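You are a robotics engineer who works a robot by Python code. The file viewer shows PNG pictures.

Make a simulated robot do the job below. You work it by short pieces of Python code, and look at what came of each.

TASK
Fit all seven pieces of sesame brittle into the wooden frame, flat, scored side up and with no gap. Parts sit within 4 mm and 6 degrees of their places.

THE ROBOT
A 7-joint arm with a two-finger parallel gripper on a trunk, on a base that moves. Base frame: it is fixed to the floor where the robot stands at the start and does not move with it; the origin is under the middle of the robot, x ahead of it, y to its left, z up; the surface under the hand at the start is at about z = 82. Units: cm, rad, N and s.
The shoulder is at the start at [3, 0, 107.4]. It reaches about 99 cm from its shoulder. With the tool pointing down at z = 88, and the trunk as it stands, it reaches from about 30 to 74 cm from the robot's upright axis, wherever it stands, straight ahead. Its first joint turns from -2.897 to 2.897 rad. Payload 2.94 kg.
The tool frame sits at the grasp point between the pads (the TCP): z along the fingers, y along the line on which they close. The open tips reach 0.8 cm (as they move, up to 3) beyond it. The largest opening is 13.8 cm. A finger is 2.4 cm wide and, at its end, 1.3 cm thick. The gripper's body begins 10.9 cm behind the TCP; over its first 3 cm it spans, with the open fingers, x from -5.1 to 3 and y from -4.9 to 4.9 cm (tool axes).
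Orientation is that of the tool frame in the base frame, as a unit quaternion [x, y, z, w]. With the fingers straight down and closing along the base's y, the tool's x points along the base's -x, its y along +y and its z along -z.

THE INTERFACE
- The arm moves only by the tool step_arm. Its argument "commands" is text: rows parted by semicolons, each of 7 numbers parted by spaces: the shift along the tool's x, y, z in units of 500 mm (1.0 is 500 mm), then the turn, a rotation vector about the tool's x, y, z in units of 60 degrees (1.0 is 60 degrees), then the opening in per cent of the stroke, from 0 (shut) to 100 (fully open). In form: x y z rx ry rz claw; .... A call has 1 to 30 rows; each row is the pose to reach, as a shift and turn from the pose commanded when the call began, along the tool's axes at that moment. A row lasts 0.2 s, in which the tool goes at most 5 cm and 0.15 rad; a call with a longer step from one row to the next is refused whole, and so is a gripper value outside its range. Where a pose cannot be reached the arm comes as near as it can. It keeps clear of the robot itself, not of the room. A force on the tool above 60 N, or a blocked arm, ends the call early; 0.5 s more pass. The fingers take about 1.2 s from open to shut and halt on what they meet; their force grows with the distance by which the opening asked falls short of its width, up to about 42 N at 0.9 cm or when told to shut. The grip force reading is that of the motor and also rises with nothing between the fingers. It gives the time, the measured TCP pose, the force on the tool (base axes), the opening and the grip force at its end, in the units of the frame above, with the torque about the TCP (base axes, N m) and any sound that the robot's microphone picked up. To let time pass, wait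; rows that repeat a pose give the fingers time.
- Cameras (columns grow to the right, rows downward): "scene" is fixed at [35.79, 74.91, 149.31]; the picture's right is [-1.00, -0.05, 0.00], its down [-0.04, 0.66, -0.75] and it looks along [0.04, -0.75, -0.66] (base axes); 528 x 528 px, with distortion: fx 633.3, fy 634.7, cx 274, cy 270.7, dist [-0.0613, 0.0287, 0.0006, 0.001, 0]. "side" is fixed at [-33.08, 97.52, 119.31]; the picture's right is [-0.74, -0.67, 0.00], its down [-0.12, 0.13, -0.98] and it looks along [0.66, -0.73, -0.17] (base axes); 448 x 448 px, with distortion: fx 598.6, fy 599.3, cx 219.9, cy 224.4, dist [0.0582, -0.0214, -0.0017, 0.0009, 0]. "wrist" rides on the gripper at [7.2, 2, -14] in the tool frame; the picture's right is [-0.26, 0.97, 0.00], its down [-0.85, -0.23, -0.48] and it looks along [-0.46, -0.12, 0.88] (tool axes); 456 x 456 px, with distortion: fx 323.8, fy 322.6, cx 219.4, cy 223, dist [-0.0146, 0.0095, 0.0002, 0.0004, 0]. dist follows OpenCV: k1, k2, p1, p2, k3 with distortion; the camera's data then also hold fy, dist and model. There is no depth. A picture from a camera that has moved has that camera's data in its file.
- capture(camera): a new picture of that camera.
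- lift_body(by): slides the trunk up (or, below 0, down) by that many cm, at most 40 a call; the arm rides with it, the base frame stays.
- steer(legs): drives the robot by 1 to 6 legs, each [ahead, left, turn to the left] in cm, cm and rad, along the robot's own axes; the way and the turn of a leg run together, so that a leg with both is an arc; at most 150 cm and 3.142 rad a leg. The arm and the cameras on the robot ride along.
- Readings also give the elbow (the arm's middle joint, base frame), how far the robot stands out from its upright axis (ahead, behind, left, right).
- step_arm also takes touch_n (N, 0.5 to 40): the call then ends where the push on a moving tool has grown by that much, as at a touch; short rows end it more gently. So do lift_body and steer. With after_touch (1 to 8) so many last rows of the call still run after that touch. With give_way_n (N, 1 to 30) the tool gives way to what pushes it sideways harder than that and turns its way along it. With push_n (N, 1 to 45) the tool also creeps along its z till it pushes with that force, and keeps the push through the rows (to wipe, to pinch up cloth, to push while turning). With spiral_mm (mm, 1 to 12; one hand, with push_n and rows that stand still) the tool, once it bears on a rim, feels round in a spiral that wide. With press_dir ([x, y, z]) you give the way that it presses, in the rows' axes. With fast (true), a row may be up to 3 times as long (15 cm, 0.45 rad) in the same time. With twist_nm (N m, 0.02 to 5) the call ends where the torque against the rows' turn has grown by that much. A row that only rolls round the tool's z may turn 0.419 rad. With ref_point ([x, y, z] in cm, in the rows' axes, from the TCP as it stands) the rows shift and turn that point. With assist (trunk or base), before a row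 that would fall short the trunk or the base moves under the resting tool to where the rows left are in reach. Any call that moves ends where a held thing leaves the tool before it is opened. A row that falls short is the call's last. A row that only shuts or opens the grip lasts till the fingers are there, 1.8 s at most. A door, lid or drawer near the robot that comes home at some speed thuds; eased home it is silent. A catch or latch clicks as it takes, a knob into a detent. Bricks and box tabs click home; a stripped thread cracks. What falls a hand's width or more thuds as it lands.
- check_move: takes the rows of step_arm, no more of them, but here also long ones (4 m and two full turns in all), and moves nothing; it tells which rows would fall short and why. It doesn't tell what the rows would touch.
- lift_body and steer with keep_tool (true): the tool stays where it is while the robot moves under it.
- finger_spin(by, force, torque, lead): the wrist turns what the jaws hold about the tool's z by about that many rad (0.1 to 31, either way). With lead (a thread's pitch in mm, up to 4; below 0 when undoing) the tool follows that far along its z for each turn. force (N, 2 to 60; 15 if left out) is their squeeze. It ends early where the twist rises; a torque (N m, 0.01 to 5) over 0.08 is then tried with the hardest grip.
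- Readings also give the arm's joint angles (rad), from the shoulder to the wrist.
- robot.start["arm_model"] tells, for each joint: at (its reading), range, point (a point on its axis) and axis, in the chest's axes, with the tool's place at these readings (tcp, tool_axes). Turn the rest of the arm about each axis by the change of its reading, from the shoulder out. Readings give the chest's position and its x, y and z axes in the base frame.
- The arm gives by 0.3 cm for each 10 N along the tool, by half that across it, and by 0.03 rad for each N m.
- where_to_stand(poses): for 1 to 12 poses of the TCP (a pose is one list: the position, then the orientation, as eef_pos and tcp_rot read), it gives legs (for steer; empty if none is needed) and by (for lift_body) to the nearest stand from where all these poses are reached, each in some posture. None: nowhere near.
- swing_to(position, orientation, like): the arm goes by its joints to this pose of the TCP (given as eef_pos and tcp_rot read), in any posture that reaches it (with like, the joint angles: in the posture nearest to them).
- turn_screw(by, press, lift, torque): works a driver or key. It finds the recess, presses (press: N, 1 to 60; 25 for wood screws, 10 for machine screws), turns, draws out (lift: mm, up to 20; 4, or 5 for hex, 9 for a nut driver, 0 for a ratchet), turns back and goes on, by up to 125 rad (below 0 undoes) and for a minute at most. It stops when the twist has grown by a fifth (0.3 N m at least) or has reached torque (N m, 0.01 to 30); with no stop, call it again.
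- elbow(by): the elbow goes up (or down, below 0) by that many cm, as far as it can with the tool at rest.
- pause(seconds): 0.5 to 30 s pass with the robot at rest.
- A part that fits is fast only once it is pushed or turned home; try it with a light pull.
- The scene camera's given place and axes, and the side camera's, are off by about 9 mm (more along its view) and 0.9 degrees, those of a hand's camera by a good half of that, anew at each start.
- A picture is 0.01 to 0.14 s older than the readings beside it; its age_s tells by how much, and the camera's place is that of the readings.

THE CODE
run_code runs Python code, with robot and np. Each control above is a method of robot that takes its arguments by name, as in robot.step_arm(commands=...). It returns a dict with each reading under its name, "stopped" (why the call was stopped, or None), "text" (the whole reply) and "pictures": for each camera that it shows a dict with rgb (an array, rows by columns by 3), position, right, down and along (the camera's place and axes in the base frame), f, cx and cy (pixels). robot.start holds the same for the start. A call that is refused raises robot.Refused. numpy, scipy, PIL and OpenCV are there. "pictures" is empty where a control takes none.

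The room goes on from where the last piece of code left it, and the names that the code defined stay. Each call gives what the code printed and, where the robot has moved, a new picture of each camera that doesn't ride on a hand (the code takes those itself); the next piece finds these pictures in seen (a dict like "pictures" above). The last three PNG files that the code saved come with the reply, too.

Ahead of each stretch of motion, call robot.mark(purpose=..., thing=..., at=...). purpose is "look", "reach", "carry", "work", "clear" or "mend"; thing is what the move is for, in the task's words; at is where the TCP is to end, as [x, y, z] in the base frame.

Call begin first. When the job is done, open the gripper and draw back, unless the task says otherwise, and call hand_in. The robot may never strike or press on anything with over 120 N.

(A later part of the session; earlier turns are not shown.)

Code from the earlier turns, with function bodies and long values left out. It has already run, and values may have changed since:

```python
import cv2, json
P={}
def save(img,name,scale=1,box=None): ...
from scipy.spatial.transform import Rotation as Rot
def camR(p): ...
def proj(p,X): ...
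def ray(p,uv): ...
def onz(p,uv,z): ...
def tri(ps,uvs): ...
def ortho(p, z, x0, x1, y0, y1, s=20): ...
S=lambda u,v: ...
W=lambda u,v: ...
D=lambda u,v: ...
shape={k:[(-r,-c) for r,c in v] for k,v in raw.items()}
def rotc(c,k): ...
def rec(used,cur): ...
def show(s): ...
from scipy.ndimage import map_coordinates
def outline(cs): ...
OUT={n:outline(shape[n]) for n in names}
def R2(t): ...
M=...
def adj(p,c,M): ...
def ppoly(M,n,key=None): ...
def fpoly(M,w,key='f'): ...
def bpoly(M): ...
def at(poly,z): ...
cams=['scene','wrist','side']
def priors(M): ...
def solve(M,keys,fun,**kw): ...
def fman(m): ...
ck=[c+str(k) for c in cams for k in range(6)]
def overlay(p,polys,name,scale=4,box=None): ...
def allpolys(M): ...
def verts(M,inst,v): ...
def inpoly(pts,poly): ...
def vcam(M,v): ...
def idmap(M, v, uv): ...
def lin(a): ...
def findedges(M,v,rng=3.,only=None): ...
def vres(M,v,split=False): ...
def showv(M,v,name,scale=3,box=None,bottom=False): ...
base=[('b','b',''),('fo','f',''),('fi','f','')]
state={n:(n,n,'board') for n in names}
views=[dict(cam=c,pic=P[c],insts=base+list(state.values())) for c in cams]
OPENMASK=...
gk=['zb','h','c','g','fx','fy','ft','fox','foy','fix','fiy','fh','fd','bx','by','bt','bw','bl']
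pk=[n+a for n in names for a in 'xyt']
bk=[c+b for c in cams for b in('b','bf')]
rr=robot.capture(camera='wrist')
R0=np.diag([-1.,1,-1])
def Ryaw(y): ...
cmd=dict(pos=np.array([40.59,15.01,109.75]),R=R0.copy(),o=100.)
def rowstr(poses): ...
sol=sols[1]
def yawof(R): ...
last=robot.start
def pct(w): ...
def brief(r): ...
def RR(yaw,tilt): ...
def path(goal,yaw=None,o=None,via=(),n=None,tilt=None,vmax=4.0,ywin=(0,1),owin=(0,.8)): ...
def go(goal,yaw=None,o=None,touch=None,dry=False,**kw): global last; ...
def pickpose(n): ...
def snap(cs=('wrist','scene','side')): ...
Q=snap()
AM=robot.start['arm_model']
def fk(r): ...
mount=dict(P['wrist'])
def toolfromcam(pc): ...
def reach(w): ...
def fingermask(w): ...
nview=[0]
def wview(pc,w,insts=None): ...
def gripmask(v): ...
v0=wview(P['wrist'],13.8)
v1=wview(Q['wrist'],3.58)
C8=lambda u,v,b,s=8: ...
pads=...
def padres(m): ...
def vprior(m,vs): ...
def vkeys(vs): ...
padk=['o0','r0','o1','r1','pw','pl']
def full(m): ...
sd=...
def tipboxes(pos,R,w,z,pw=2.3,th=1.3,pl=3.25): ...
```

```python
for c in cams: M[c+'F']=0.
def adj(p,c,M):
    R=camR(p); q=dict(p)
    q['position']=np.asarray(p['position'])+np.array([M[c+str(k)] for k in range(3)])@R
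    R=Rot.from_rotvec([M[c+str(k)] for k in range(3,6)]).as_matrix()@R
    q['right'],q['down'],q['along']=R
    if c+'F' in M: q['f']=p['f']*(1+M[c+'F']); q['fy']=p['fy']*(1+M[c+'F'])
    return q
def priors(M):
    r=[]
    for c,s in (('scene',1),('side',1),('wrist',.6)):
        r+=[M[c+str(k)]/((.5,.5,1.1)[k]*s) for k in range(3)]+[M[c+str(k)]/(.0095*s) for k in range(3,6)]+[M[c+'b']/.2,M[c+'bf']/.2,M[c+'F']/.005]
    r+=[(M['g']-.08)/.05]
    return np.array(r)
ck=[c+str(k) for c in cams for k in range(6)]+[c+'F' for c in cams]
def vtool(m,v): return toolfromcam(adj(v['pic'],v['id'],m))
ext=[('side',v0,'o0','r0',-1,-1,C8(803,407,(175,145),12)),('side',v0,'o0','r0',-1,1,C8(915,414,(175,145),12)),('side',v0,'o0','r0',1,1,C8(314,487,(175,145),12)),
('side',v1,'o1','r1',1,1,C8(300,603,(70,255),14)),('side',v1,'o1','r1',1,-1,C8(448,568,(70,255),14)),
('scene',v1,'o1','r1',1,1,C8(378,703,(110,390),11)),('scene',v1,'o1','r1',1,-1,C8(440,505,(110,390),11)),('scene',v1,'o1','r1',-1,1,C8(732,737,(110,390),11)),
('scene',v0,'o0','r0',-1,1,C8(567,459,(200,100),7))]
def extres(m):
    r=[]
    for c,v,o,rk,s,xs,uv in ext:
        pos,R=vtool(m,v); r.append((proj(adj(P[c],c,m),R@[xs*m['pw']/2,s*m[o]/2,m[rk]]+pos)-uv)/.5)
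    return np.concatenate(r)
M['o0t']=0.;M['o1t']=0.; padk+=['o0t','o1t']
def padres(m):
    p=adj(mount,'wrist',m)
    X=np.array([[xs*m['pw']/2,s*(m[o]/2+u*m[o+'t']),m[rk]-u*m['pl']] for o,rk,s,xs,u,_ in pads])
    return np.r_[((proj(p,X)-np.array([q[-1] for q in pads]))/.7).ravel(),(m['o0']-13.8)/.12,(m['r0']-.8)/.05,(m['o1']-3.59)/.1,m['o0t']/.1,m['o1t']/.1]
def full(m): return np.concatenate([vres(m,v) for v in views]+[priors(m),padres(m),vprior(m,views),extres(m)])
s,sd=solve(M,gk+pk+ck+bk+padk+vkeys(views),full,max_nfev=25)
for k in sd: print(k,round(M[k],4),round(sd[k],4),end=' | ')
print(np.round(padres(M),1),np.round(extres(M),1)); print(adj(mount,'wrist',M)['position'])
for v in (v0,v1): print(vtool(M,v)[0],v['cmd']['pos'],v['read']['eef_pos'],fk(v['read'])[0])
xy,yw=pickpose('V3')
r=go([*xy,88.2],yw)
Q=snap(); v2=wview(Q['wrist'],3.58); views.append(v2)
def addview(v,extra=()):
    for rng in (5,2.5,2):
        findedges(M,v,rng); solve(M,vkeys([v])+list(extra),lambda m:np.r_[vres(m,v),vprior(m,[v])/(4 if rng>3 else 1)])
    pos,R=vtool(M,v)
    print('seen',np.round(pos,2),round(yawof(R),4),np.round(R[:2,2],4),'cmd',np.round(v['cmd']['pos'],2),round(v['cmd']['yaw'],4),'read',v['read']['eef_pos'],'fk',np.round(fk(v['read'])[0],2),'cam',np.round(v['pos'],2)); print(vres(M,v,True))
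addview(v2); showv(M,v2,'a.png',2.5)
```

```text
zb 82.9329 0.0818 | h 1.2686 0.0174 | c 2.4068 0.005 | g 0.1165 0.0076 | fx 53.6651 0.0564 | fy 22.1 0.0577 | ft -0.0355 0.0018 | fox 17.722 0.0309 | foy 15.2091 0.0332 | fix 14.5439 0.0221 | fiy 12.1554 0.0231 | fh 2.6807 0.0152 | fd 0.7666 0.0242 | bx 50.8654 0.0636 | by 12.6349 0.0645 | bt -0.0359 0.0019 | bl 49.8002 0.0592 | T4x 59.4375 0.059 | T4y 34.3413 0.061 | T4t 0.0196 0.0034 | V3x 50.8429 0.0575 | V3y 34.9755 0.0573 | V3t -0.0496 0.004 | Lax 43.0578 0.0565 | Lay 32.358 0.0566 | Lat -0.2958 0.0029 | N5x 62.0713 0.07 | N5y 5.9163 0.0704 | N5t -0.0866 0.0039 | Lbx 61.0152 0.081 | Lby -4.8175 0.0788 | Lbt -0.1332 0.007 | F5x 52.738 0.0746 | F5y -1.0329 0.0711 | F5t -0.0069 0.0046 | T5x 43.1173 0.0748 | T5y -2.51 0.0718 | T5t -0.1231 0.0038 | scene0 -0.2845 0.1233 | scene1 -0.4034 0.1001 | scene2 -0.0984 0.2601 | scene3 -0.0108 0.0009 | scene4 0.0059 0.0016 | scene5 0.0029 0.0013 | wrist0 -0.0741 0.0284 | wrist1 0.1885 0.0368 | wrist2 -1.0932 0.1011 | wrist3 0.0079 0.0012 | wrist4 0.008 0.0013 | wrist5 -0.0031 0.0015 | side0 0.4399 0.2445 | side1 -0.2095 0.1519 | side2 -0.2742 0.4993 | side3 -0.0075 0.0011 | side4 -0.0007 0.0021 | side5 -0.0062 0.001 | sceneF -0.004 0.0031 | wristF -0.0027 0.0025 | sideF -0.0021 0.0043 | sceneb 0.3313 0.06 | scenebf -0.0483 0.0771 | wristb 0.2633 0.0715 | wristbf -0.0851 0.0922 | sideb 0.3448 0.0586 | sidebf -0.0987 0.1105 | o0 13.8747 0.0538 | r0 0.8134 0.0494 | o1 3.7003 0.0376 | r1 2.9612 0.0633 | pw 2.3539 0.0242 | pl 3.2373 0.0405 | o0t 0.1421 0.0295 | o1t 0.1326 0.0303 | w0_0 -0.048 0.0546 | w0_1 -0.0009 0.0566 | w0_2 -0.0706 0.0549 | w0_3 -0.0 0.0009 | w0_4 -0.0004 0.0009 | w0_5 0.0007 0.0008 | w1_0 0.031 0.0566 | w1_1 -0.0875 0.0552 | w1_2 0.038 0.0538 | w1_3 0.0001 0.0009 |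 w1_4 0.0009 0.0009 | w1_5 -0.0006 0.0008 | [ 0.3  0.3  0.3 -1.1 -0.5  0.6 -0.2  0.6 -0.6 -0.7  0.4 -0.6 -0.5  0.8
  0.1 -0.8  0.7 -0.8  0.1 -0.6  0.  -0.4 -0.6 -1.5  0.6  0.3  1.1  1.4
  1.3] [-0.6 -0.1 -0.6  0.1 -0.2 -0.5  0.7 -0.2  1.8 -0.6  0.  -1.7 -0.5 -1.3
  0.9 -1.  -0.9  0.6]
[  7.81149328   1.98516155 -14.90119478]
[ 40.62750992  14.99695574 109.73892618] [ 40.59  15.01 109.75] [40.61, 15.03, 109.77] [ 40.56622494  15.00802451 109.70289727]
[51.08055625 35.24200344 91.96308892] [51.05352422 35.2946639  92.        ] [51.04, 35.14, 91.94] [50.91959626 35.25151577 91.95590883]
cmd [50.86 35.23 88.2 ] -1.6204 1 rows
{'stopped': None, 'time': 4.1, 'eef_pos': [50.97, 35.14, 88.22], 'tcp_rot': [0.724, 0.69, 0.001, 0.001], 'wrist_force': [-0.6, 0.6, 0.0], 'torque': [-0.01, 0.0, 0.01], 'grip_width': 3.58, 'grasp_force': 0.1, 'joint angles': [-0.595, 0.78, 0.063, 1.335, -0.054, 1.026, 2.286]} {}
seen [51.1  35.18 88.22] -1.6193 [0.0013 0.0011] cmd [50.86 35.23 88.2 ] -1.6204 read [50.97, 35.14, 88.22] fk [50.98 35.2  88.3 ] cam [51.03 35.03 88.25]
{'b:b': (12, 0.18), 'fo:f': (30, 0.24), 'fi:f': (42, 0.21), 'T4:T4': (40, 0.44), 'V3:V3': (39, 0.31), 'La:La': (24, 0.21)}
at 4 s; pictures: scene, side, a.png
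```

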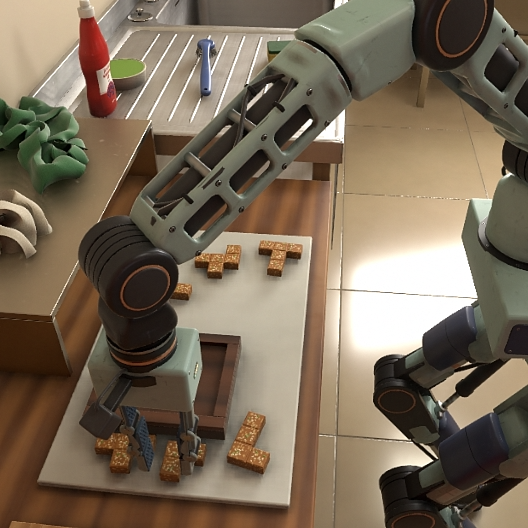

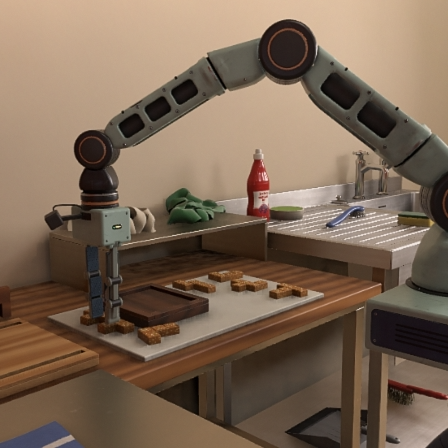

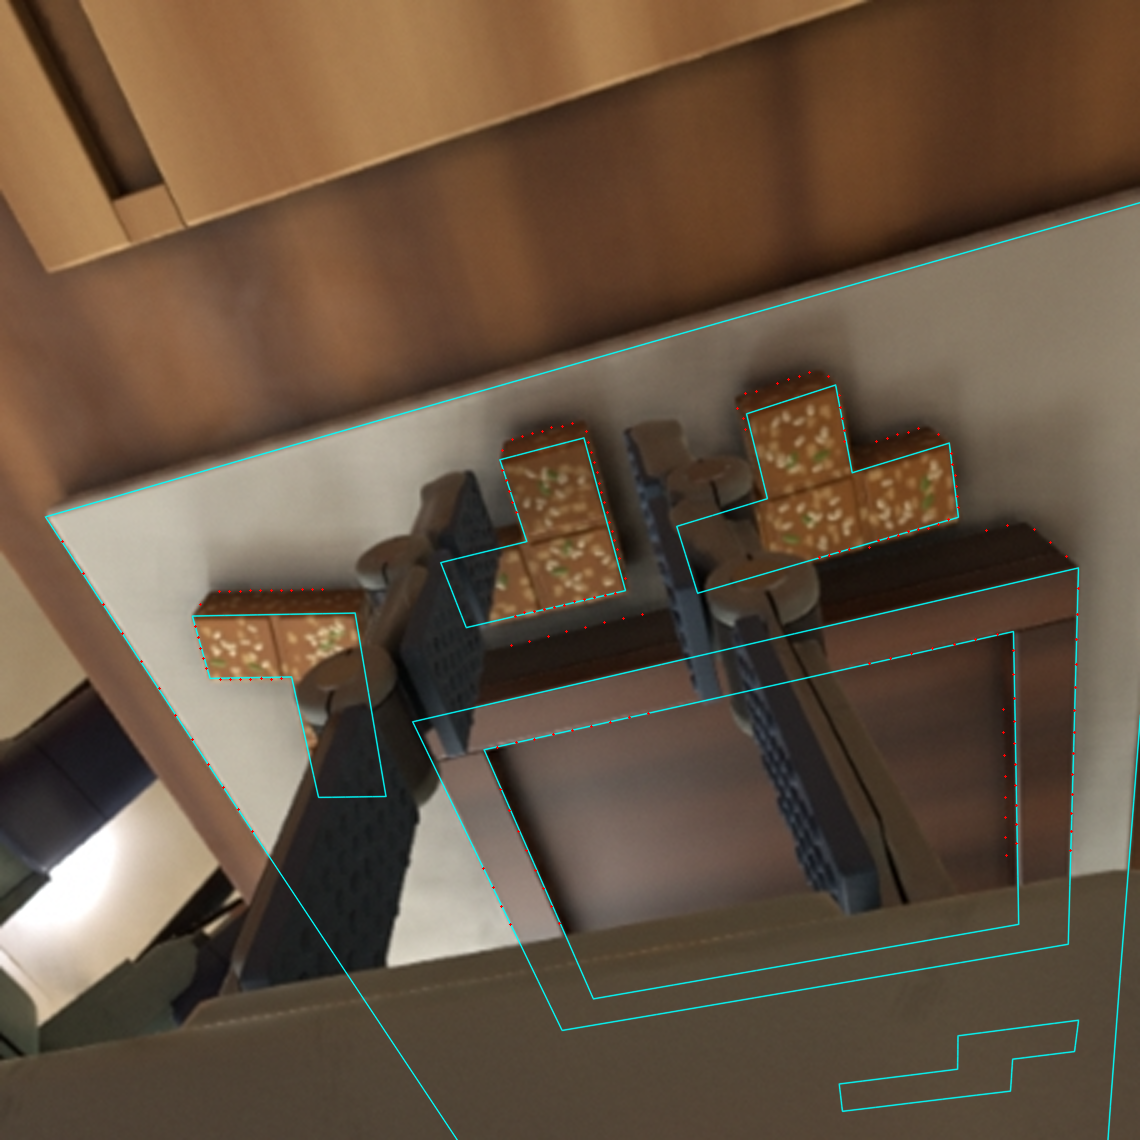

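```python
Q=snap(); v2=wview(Q['wrist'],3.58); views[-1]=v2; addview(v2)
M['g2']=0.
def ppoly(M,n,key=None,dg=0):
    key=key or n
    V,N=OUT[n]; return (V*M['c']-N*(M['g']+dg))@R2(M[key+'t']).T+[M[key+'x'],M[key+'y']]
_verts=verts
def verts(M,inst,v):
    n,key,mode=inst
    if n not in shape: return _verts(M,inst,v)
    q=ppoly(M,n,key); q0=ppoly(M,n,key,M['g2'])
    if mode=='held':
        X=np.r_[at(q0,-M['h']),at(q,0)]
        X=Rot.from_rotvec([M[key+'a'],M[key+'e'],0]).apply(X)+[0,0,M[key+'z']+M['h']]
        pos,R=vtool(M,v)
        return (X*[-1,1,-1])@R.T+pos
    z=M['zb'] if mode=='board' else M['zb']+M['fh']-M['fd']
    return np.r_[at(q0,z),at(q,z+M['h'])]
gk.append('g2')
s,sd=solve(M,gk+pk+ck+bk+padk+vkeys(views),full,max_nfev=25)
for k in sd: print(k,round(M[k],4),round(sd[k],4),end=' | ')
for v in views: print('\n',vres(M,v,True))
for v in (v0,v1,v2): print(vtool(M,v)[0],v['cmd']['pos'],v['read']['eef_pos'],fk(v['read'])[0])
save(Q['wrist']['rgb'],'a.png',6,(180,135,400,270))
showv(M,v2,'b.png',6,(180,135,400,270),True)
pos,R=vtool(M,v2)
overlay(adj(Q['side'],'side',M),tipboxes(pos,R,3.7,M['r1'])+[at(ppoly(M,n),M['zb']+M['h']) for n in('V3','La')],'c.png',10,(70,280,190,350))
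```

```text
seen [51.1  35.18 88.22] -1.6193 [0.0013 0.001 ] cmd [50.86 35.23 88.2 ] -1.6204 read [50.97, 35.14, 88.22] fk [50.98 35.2  88.3 ] cam [51.03 35.03 88.25]
{'b:b': (12, 0.18), 'fo:f': (30, 0.23), 'fi:f': (42, 0.22), 'T4:T4': (39, 0.38), 'V3:V3': (37, 0.31), 'La:La': (24, 0.21)}
zb 82.9329 0.0765 | h 1.264 0.0139 | c 2.4079 0.0044 | g 0.1186 0.0094 | fx 53.6382 0.0463 | fy 22.039 0.0479 | ft -0.0351 0.0017 | fox 17.7586 0.0273 | foy 15.225 0.0304 | fix 14.5666 0.0181 | fiy 12.1667 0.0208 | fh 2.6801 0.0136 | fd 0.7555 0.0218 | bx 50.8427 0.0553 | by 12.5671 0.0553 | bt -0.0362 0.0018 | bl 49.8393 0.0547 | g2 0.0082 0.0122 | T4x 59.4208 0.0475 | T4y 34.2967 0.0505 | T4t 0.0188 0.0027 | V3x 50.8217 0.0454 | V3y 34.9322 0.047 | V3t -0.0521 0.003 | Lax 43.0289 0.0452 | Lay 32.3125 0.0474 | Lat -0.2963 0.0028 | N5x 62.0478 0.0636 | N5y 5.8463 0.0614 | N5t -0.0866 0.0039 | Lbx 60.9904 0.0766 | Lby -4.9019 0.0698 | Lbt -0.1339 0.007 | F5x 52.7046 0.0699 | F5y -1.1131 0.0626 | F5t -0.0072 0.0046 | T5x 43.0737 0.0702 | T5y -2.5923 0.0643 | T5t -0.1234 0.0037 | scene0 -0.2905 0.1174 | scene1 -0.4535 0.0962 | scene2 -0.0787 0.2603 | scene3 -0.0109 0.0009 | scene4 0.0054 0.0015 | scene5 0.003 0.0012 | wrist0 -0.067 0.026 | wrist1 0.1988 0.0364 | wrist2 -1.0739 0.0968 | wrist3 0.0072 0.0012 | wrist4 0.0084 0.0012 | wrist5 -0.0029 0.0014 | side0 0.4288 0.2405 | side1 -0.2233 0.1504 | side2 -0.303 0.4966 | side3 -0.0075 0.0012 | side4 -0.0013 0.0021 | side5 -0.0061 0.001 | sceneF -0.0047 0.0031 | wristF -0.004 0.0023 | sideF -0.0024 0.0043 | sceneb 0.382 0.0489 | scenebf -0.0796 0.0713 | wristb 0.3327 0.0616 | wristbf -0.1521 0.0872 | sideb 0.3731 0.0516 | sidebf -0.1099 0.1108 | o0 13.88 0.0531 | r0 0.8137 0.0494 | o1 3.7035 0.0375 | r1 2.967 0.0633 | pw 2.3555 0.0242 | pl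 3.2384 0.0404 | o0t 0.139 0.0295 | o1t 0.1318 0.0303 | w0_0 -0.0964 0.0498 | w0_1 0.0027 0.0528 | w0_2 -0.0869 0.0513 | w0_3 0.0002 0.0009 | w0_4 -0.0002 0.0008 | w0_5 0.0004 0.0007 | w1_0 0.0223 0.0454 | w1_1 -0.0434 0.0454 | w1_2 0.0567 0.0426 | w1_3 0.0005 0.0008 | w1_4 0.0007 0.0008 | w1_5 -0.0009 0.0007 | w3_0 0.0103 0.0456 | w3_1 -0.0953 0.0448 | w3_2 -0.0277 0.0444 | w3_3 -0.0009 0.0009 | w3_4 0.0002 0.0008 | w3_5 0.0006 0.0007 | 
 {'b:b': (46, 0.07), 'fo:f': (50, 0.21), 'fi:f': (45, 0.13), 'T4:T4': (24, 0.32), 'V3:V3': (27, 0.49), 'La:La': (36, 0.15), 'N5:N5': (29, 0.14), 'Lb:Lb': (19, 0.1), 'F5:F5': (23, 0.17), 'T5:T5': (20, 0.3)}

 {'b:b': (60, 0.07), 'fo:f': (45, 0.38), 'fi:f': (32, 0.15), 'V3:V3': (13, 0.16), 'La:La': (40, 0.27), 'N5:N5': (28, 0.21), 'Lb:Lb': (15, 0.17), 'F5:F5': (27, 0.18), 'T5:T5': (38, 0.35)}

 {'b:b': (8, 0.29), 'fo:f': (7, 0.34), 'fi:f': (26, 0.29), 'T4:T4': (10, 0.13), 'V3:V3': (8, 0.12), 'La:La': (19, 0.17), 'N5:N5': (8, 0.17), 'Lb:Lb': (1, 0.14), 'F5:F5': (9, 0.08), 'T5:T5': (10, 0.13)}

 {'b:b': (34, 0.06), 'fo:f': (37, 0.14), 'fi:f': (47, 0.17), 'T4:T4': (37, 0.37), 'V3:V3': (34, 0.34), 'La:La': (22, 0.14)}

 {'b:b': (12, 0.1), 'fo:f': (30, 0.18), 'fi:f': (42, 0.19), 'T4:T4': (39, 0.36), 'V3:V3': (37, 0.27), 'La:La': (24, 0.23)}
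[ 40.61283405  14.9476112  109.75671753] [ 40.59  15.01 109.75] [40.61, 15.03, 109.77] [ 40.56622494  15.00802451 109.70289727]
[51.05818734 35.19263354 91.97092586] [51.05352422 35.2946639  92.        ] [51.04, 35.14, 91.94] [50.91959626 35.25151577 91.95590883]
[51.06970244 35.12921155 88.22185008] [50.85532414 35.22518713 88.2       ] [50.97, 35.14, 88.22] [50.9760338  35.20160409 88.30295377]
at 4 s; pictures: a.png, b.png, c.png
```

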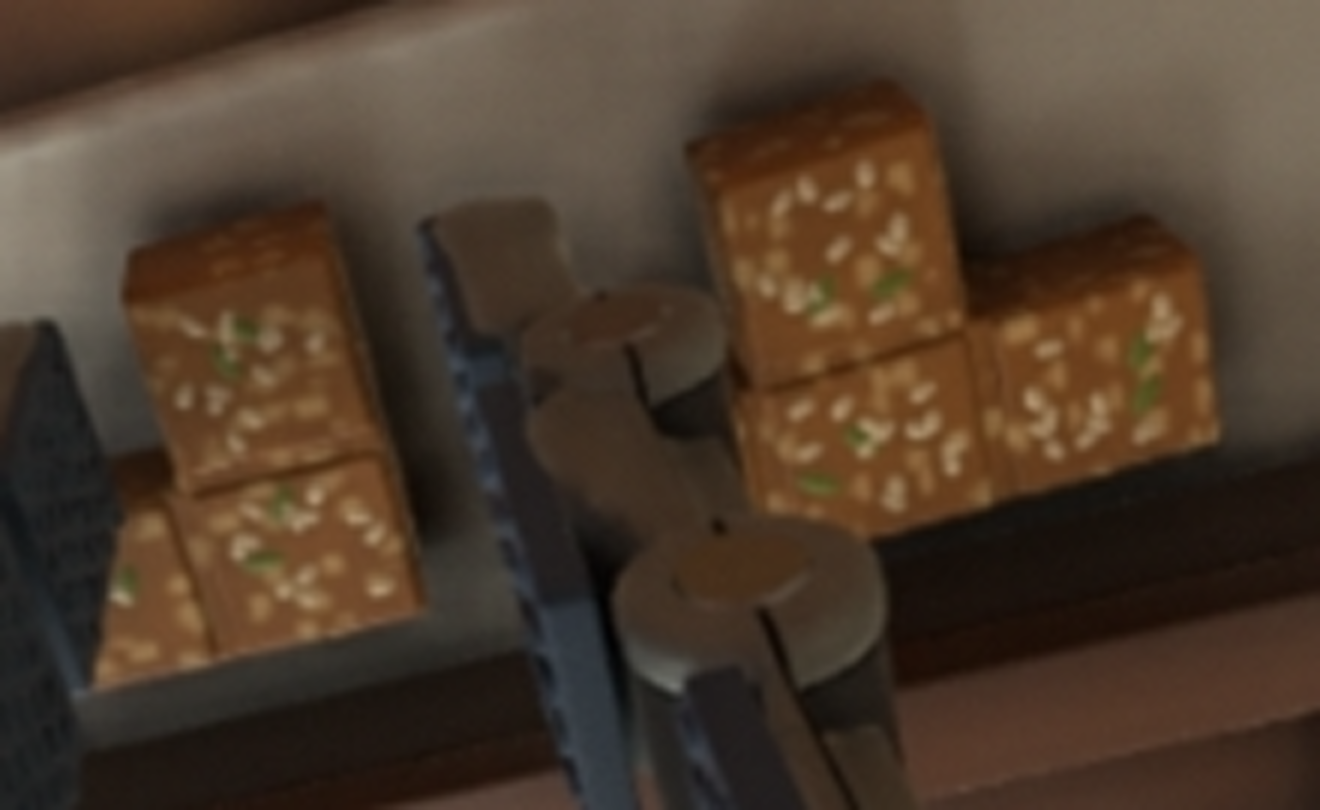

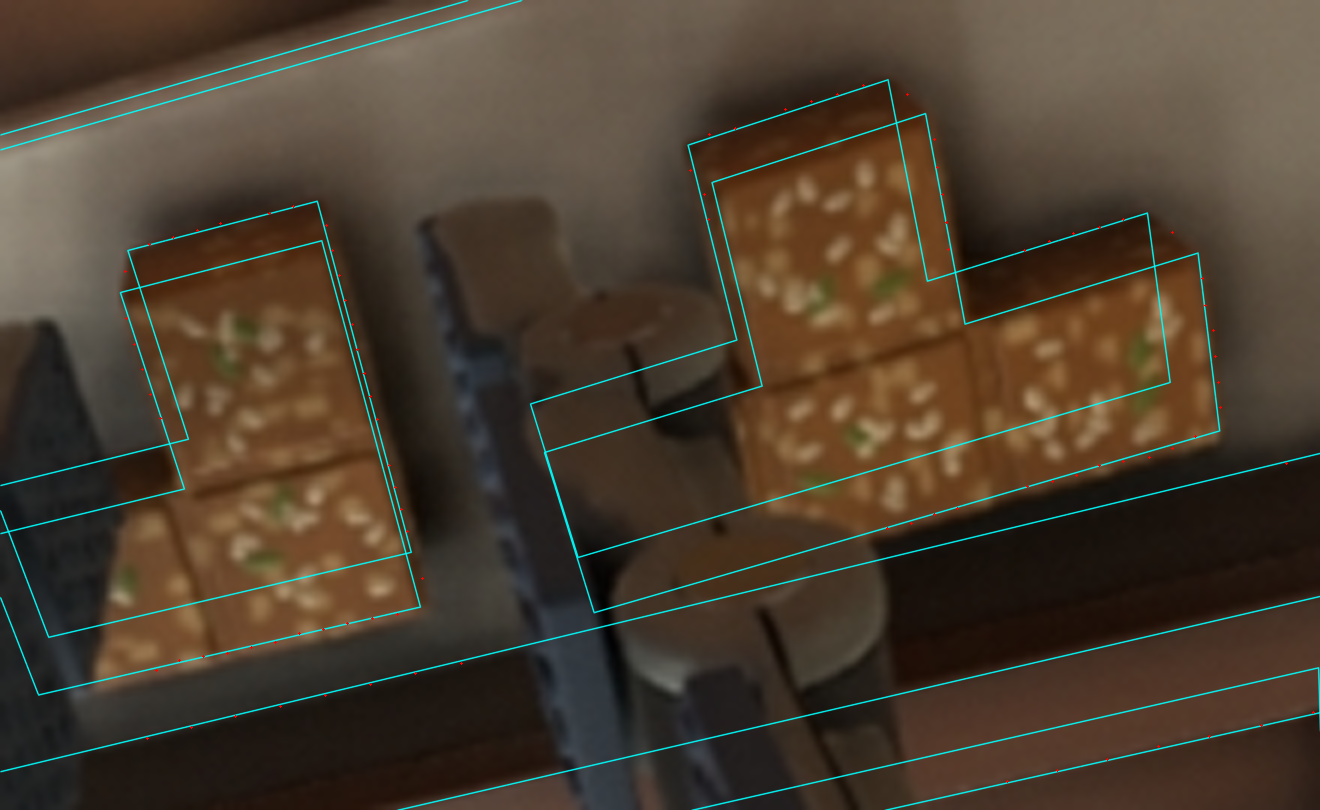

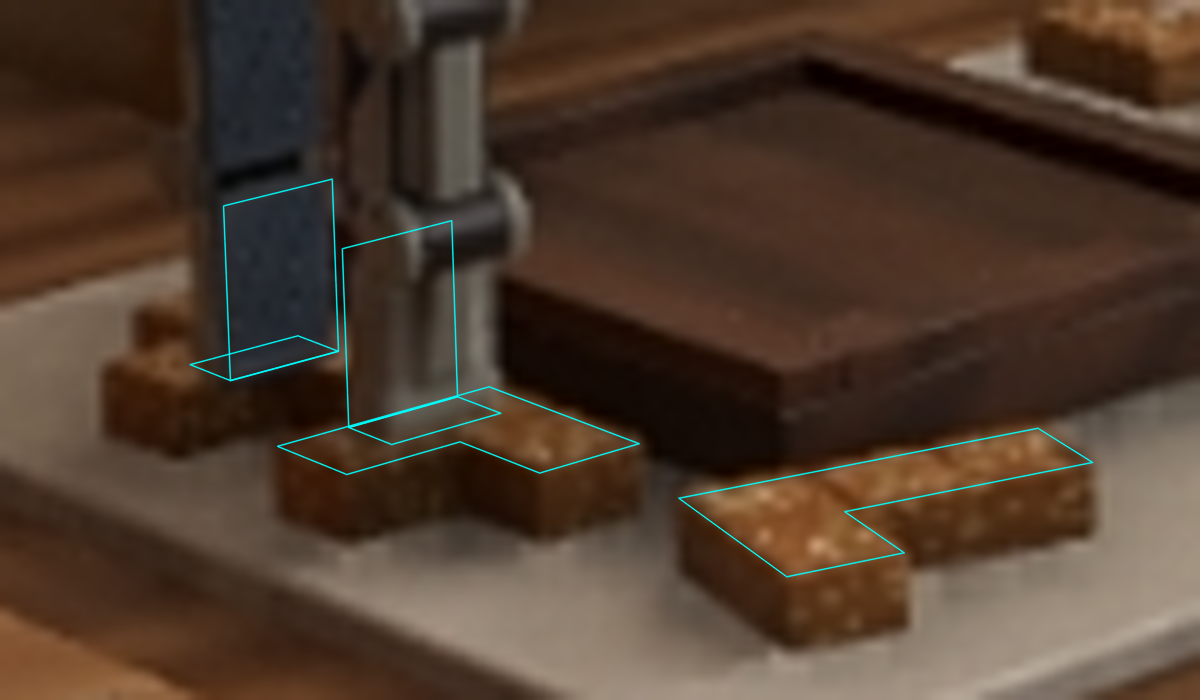

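```python
def grip(w,n=1):
    global last
    o=pct(w); r=robot.step_arm(commands=rowstr([(cmd['pos'],cmd['R'],o)]*n)); cmd['o']=o; last=r; brief(r); return r
xy,yw=pickpose('V3')
robot.mark(purpose='reach',thing='three-cell corner piece of sesame brittle',at=[float(xy[0]),float(xy[1]),86.6])
r=go([xy[0]-.06,xy[1]+.08,86.6],yw,n=4,touch=6)
Q=snap(['wrist']); v3=wview(Q['wrist'],3.58); addview(v3)
pos,R=vtool(M,v3); print('off',pos[:2]-xy)
if not r['stopped'] and np.abs(pos[:2]-xy).max()<.2:
    r=grip(1.75)
    Q=snap(); v4=wview(Q['wrist'],r['grip_width']+.1); addview(v4)
    showv(M,v4,'a.png',4,(100,120,400,360))
    save(Q['side']['rgb'],'b.png',10,(70,260,190,350))
```

```text
cmd [50.77 35.26 86.6 ] -1.6229 4 rows
{'stopped': None, 'time': 5.3, 'eef_pos': [50.69, 35.18, 86.52], 'tcp_rot': [0.724, 0.69, 0.001, 0.001], 'wrist_force': [0.8, 0.0, 1.1], 'torque': [0.0, -0.01, 0.01], 'grip_width': 3.58, 'grasp_force': 0.3, 'joint angles': [-0.6, 0.796, 0.059, 1.358, -0.054, 0.988, 2.292]} {}
seen [50.79 35.19 86.61] -1.6193 [0.0032 0.0014] cmd [50.77 35.26 86.6 ] -1.6229 read [50.69, 35.18, 86.52] fk [50.69 35.17 86.58] cam [50.59 35.01 86.67]
{'b:b': (12, 0.18), 'fo:f': (16, 0.32), 'fi:f': (42, 0.21), 'T4:T4': (42, 0.54), 'V3:V3': (34, 0.32), 'La:La': (27, 0.31)}
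off [-0.04543544  0.00570882]
{'stopped': None, 'time': 5.8, 'eef_pos': [50.61, 35.32, 86.5], 'tcp_rot': [0.724, 0.69, 0.001, 0.001], 'wrist_force': [-0.4, -0.3, -0.4], 'torque': [0.02, -0.02, -0.01], 'grip_width': 2.35, 'grasp_force': 21.7, 'joint angles': [-0.6, 0.798, 0.059, 1.356, -0.054, 0.986, 2.292]} {'mean force': [-0.08, 0.17, -0.13]}
seen [50.79 35.2  86.55] -1.6193 [0.0028 0.0008] cmd [50.77 35.26 86.6 ] -1.6229 read [50.61, 35.32, 86.5] fk [50.77 35.23 86.53] cam [50.58 35.06 86.7 ]
{'b:b': (12, 0.16), 'fo:f': (13, 0.9), 'fi:f': (33, 0.22), 'T4:T4': (39, 0.47), 'V3:V3': (8, 0.72), 'La:La': (36, 0.33)}
at 6 s; pictures: scene, side, a.png, b.png
```

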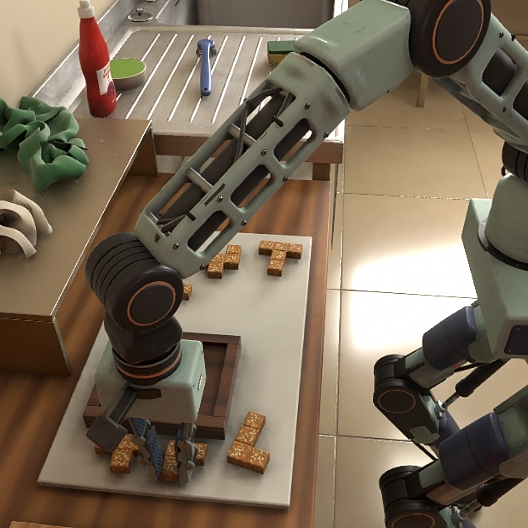

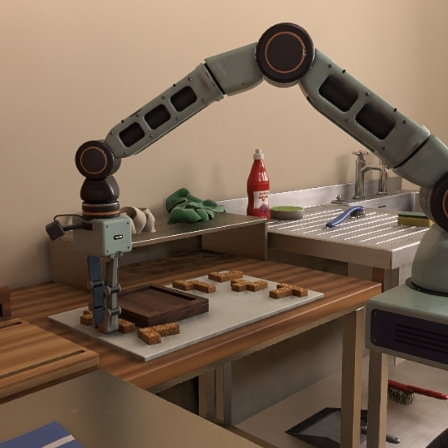

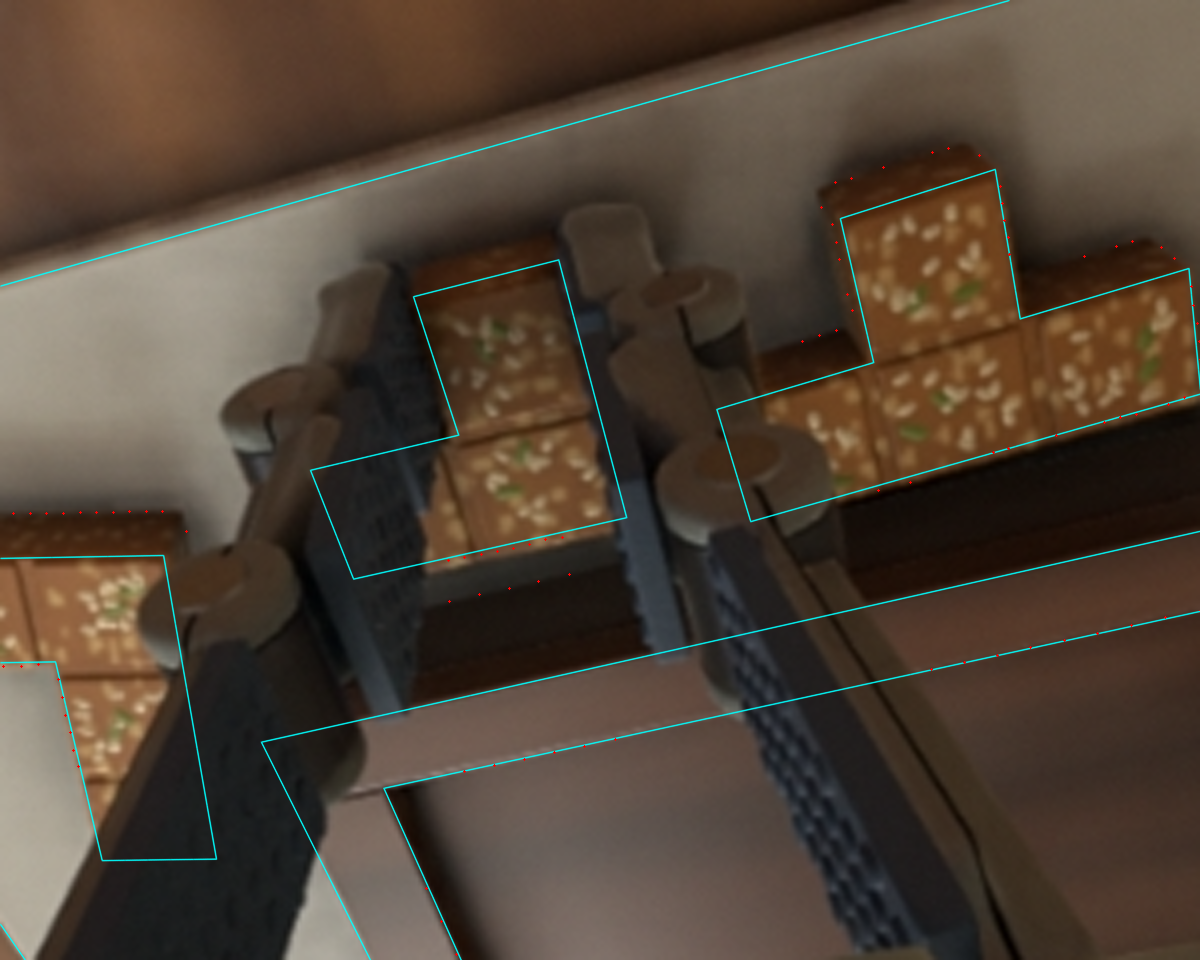

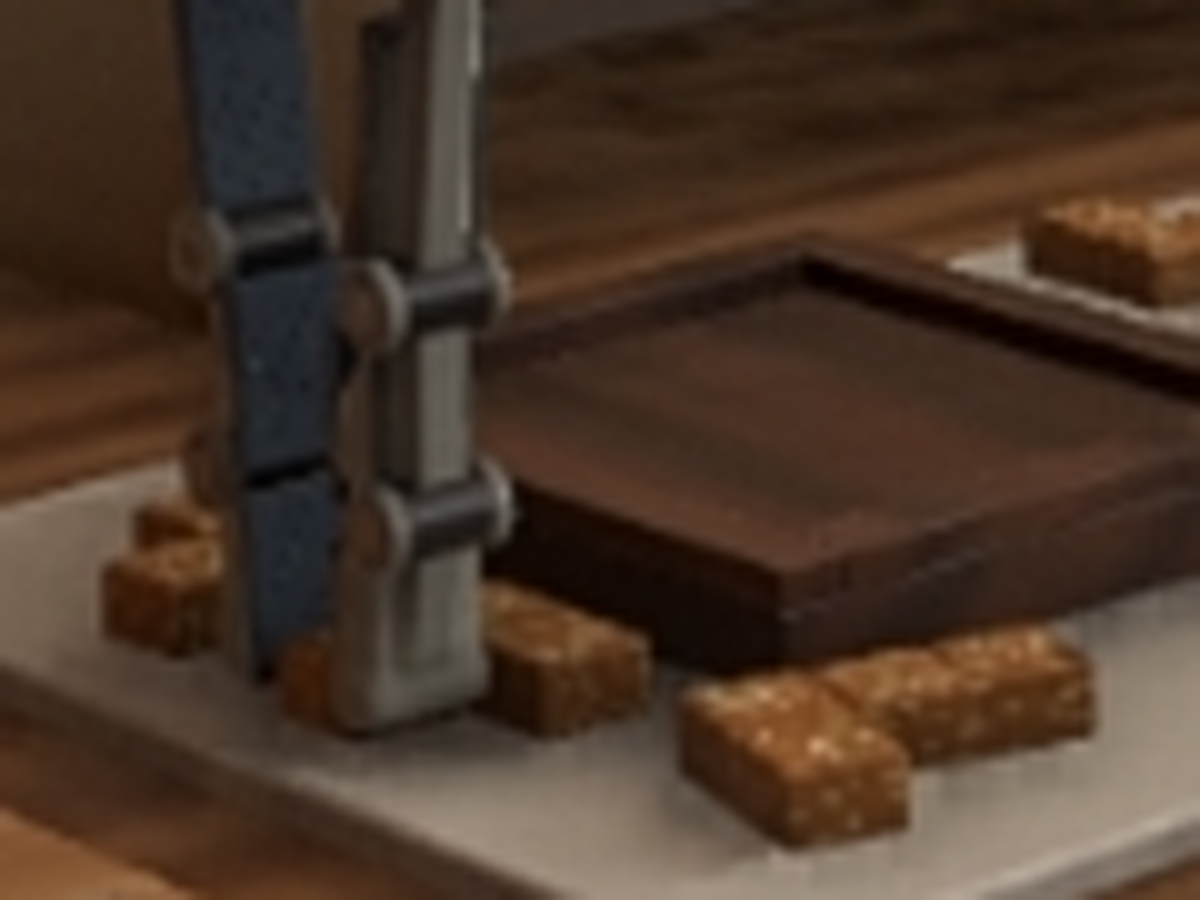

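```python
def toppts(M,inst,v,L,dz=.05):
    n,key,mode=inst
    q=L@R2(M[key+'t']).T+[M[key+'x'],M[key+'y']]
    if mode=='held':
        X=Rot.from_rotvec([M[key+'a'],M[key+'e'],0]).apply(at(q,dz))+[0,0,M[key+'z']+M['h']]
        pos,R=vtool(M,v); return (X*[-1,1,-1])@R.T+pos
    return at(q,(M['zb'] if mode=='board' else M['zb']+M['fh']-M['fd'])+M['h']+dz)
def texgrid(n,st=.04):
    V,N=OUT[n]; q=V*M['c']-N*.3
    xs=np.arange(q[:,0].min(),q[:,0].max(),st); ys=np.arange(q[:,1].min(),q[:,1].max(),st)
    G=np.stack(np.meshgrid(xs,ys,indexing='ij'),-1); return G,inpoly(G.reshape(-1,2),q).reshape(G.shape[:2])
def tex(M,inst,v,G,withmask=False):
    if 'gray' not in v: v['gray']=np.log(cv2.GaussianBlur(v['pic']['rgb'].astype(np.float32).mean(2),(0,0),.6)+5)
    uv=proj(vcam(M,v),toppts(M,inst,v,G.reshape(-1,2)))
    T=map_coordinates(v['gray'],[uv[:,1],uv[:,0]],order=1,mode='nearest',output=np.float64).reshape(G.shape[:2])
    if withmask: return T,map_coordinates(gripmask(v),[uv[:,1],uv[:,0]],order=0,cval=1).reshape(G.shape[:2])==0
    return T
def hp(T,m,lo):
    m=m.astype(float); f=lambda s:cv2.GaussianBlur(T*m,(0,0),s)/(cv2.GaussianBlur(m,(0,0),s)+1e-9)
    a=(f(lo)-f(max(6,lo*3)))[m>0]; return a/a.std()
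def texfit(vr,ir,v,inst,sig):
    G,m=texgrid(inst[0]); Tr,mr=tex(M,ir,vr,G,True); keys=[inst[1]+k for k in sig]; x0={k:M[k] for k in keys}
    for lo in (3,1.5,.8):
        _,mv=tex(M,inst,v,G,True); mm=m&mr&mv; a=hp(Tr,mm,lo)
        f=lambda q:np.r_[(hp(tex(q,inst,v,G),mm,lo)-a)/(2.5*max(lo,1)),[(q[inst[1]+k]-x0[inst[1]+k])/s for k,s in sig.items()]]
        s,sd=solve(M,keys,f,max_nfev=30)
    print('tex',inst[1],'area %.1f'%(mm.sum()*.0016),'ncc %.2f'%np.mean(hp(tex(M,inst,v,G),mm,.8)*a),{k[-1]:(round(M[k],3),round(M[k]-x0[k],3),round(float(sd[k]),3)) for k in keys})
def sethold(n,v):
    pos,R=vtool(M,v); y=yawof(R); k=n+'H'; src=state[n][1]
    M[k+'x'],M[k+'y']=R2(-y)@(np.array([M[src+'x'],M[src+'y']])-pos[:2]-R[:2,2]*2.4); M[k+'t']=(M[src+'t']-y+np.pi)%(2*np.pi)-np.pi
    M[k+'z']=M['zb']-pos[2]; M[k+'a']=M[k+'e']=0.; state[n]=(n,k,'held')
HS=dict(x=.15,y=.15,t=.03,z=.05,a=.01,e=.02)
sethold('V3',v3); texfit(v3,('V3','V3','board'),v4,state['V3'],HS)
FK='f'
def slot(n):
    k,a,b,_=sol[n]
    return R2(M[FK+'t'])@(np.array([a-2.5,b-2])*M['c'])+[M[FK+'x'],M[FK+'y']],M[FK+'t']+k*np.pi/2
def placepose(n,near,off=(0,0)):
    o,t=slot(n); k=state[n][1]; y=t-M[k+'t']; y=(y-near+np.pi)%(2*np.pi)-np.pi+near
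    return o+R2(M[FK+'t'])@off-R2(y)@[M[k+'x'],M[k+'y']],y,M['zb']+M['fh']-M['fd']-M[k+'z']
xy,yw,zs=placepose('V3',0); print(xy,yw,zs)
robot.mark(purpose='carry',thing='three-cell corner piece of sesame brittle',at=[float(xy[0]),float(xy[1]),float(zs)])
p0=cmd['pos'].copy()
r=go([*xy,zs+1.5],yw,via=[[*p0[:2],93],[*xy,93]],ywin=(.15,.9))
Q=snap(); v5=wview(Q['wrist'],2.45); addview(v5); texfit(v3,('V3','V3','board'),v5,state['V3'],HS)
showv(M,v5,'a.png',2.5); save(Q['side']['rgb'],'b.png',8,(70,250,220,350))
```

```text
tex V3H area 7.2 ncc 0.97 {'x': (0.374, np.float64(0.117), 0.023), 'y': (-0.041, np.float64(-0.078), 0.008), 't': (1.555, np.float64(-0.012), 0.003), 'z': (-3.671, np.float64(0.007), 0.047), 'a': (-0.004, -0.004, 0.009), 'e': (-0.008, -0.008, 0.008)}
[57.04384958 26.77319044] -0.01918243695369748 88.52841055469622
cmd [57.04 26.77 90.03] -0.0192 17 rows
{'stopped': None, 'time': 9.6, 'eef_pos': [56.96, 26.92, 89.84], 'tcp_rot': [0.007, 1.0, 0.001, -0.001], 'wrist_force': [-0.3, 0.5, 0.3], 'torque': [-0.04, -0.02, 0.01], 'grip_width': 2.35, 'grasp_force': 21.2, 'joint angles': [-0.229, 0.815, 0.394, 1.278, -0.312, 1.11, 0.667]} {}
seen [57.1  26.82 89.9 ] -0.0152 [-0.0033  0.0015] cmd [57.04 26.77 90.03] -0.0192 read [56.96, 26.92, 89.84] fk [56.96 26.87 89.88] cam [57.08 26.95 89.99]
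{'b:b': (58, 0.11), 'fo:f': (48, 1.24), 'fi:f': (74, 0.11), 'T4:T4': (62, 0.51), 'V3:V3H': (15, 0.87), 'N5:N5': (12, 0.31)}
tex V3H area 7.2 ncc 0.87 {'x': (0.36, -0.014, 0.023), 'y': (-0.045, -0.004, 0.008), 't': (1.556, 0.002, 0.003), 'z': (-3.678, -0.007, 0.046), 'a': (0.008, 0.012, 0.009), 'e': (-0.008, -0.0, 0.007)}
at 10 s; pictures: scene, side, a.png, b.png
```

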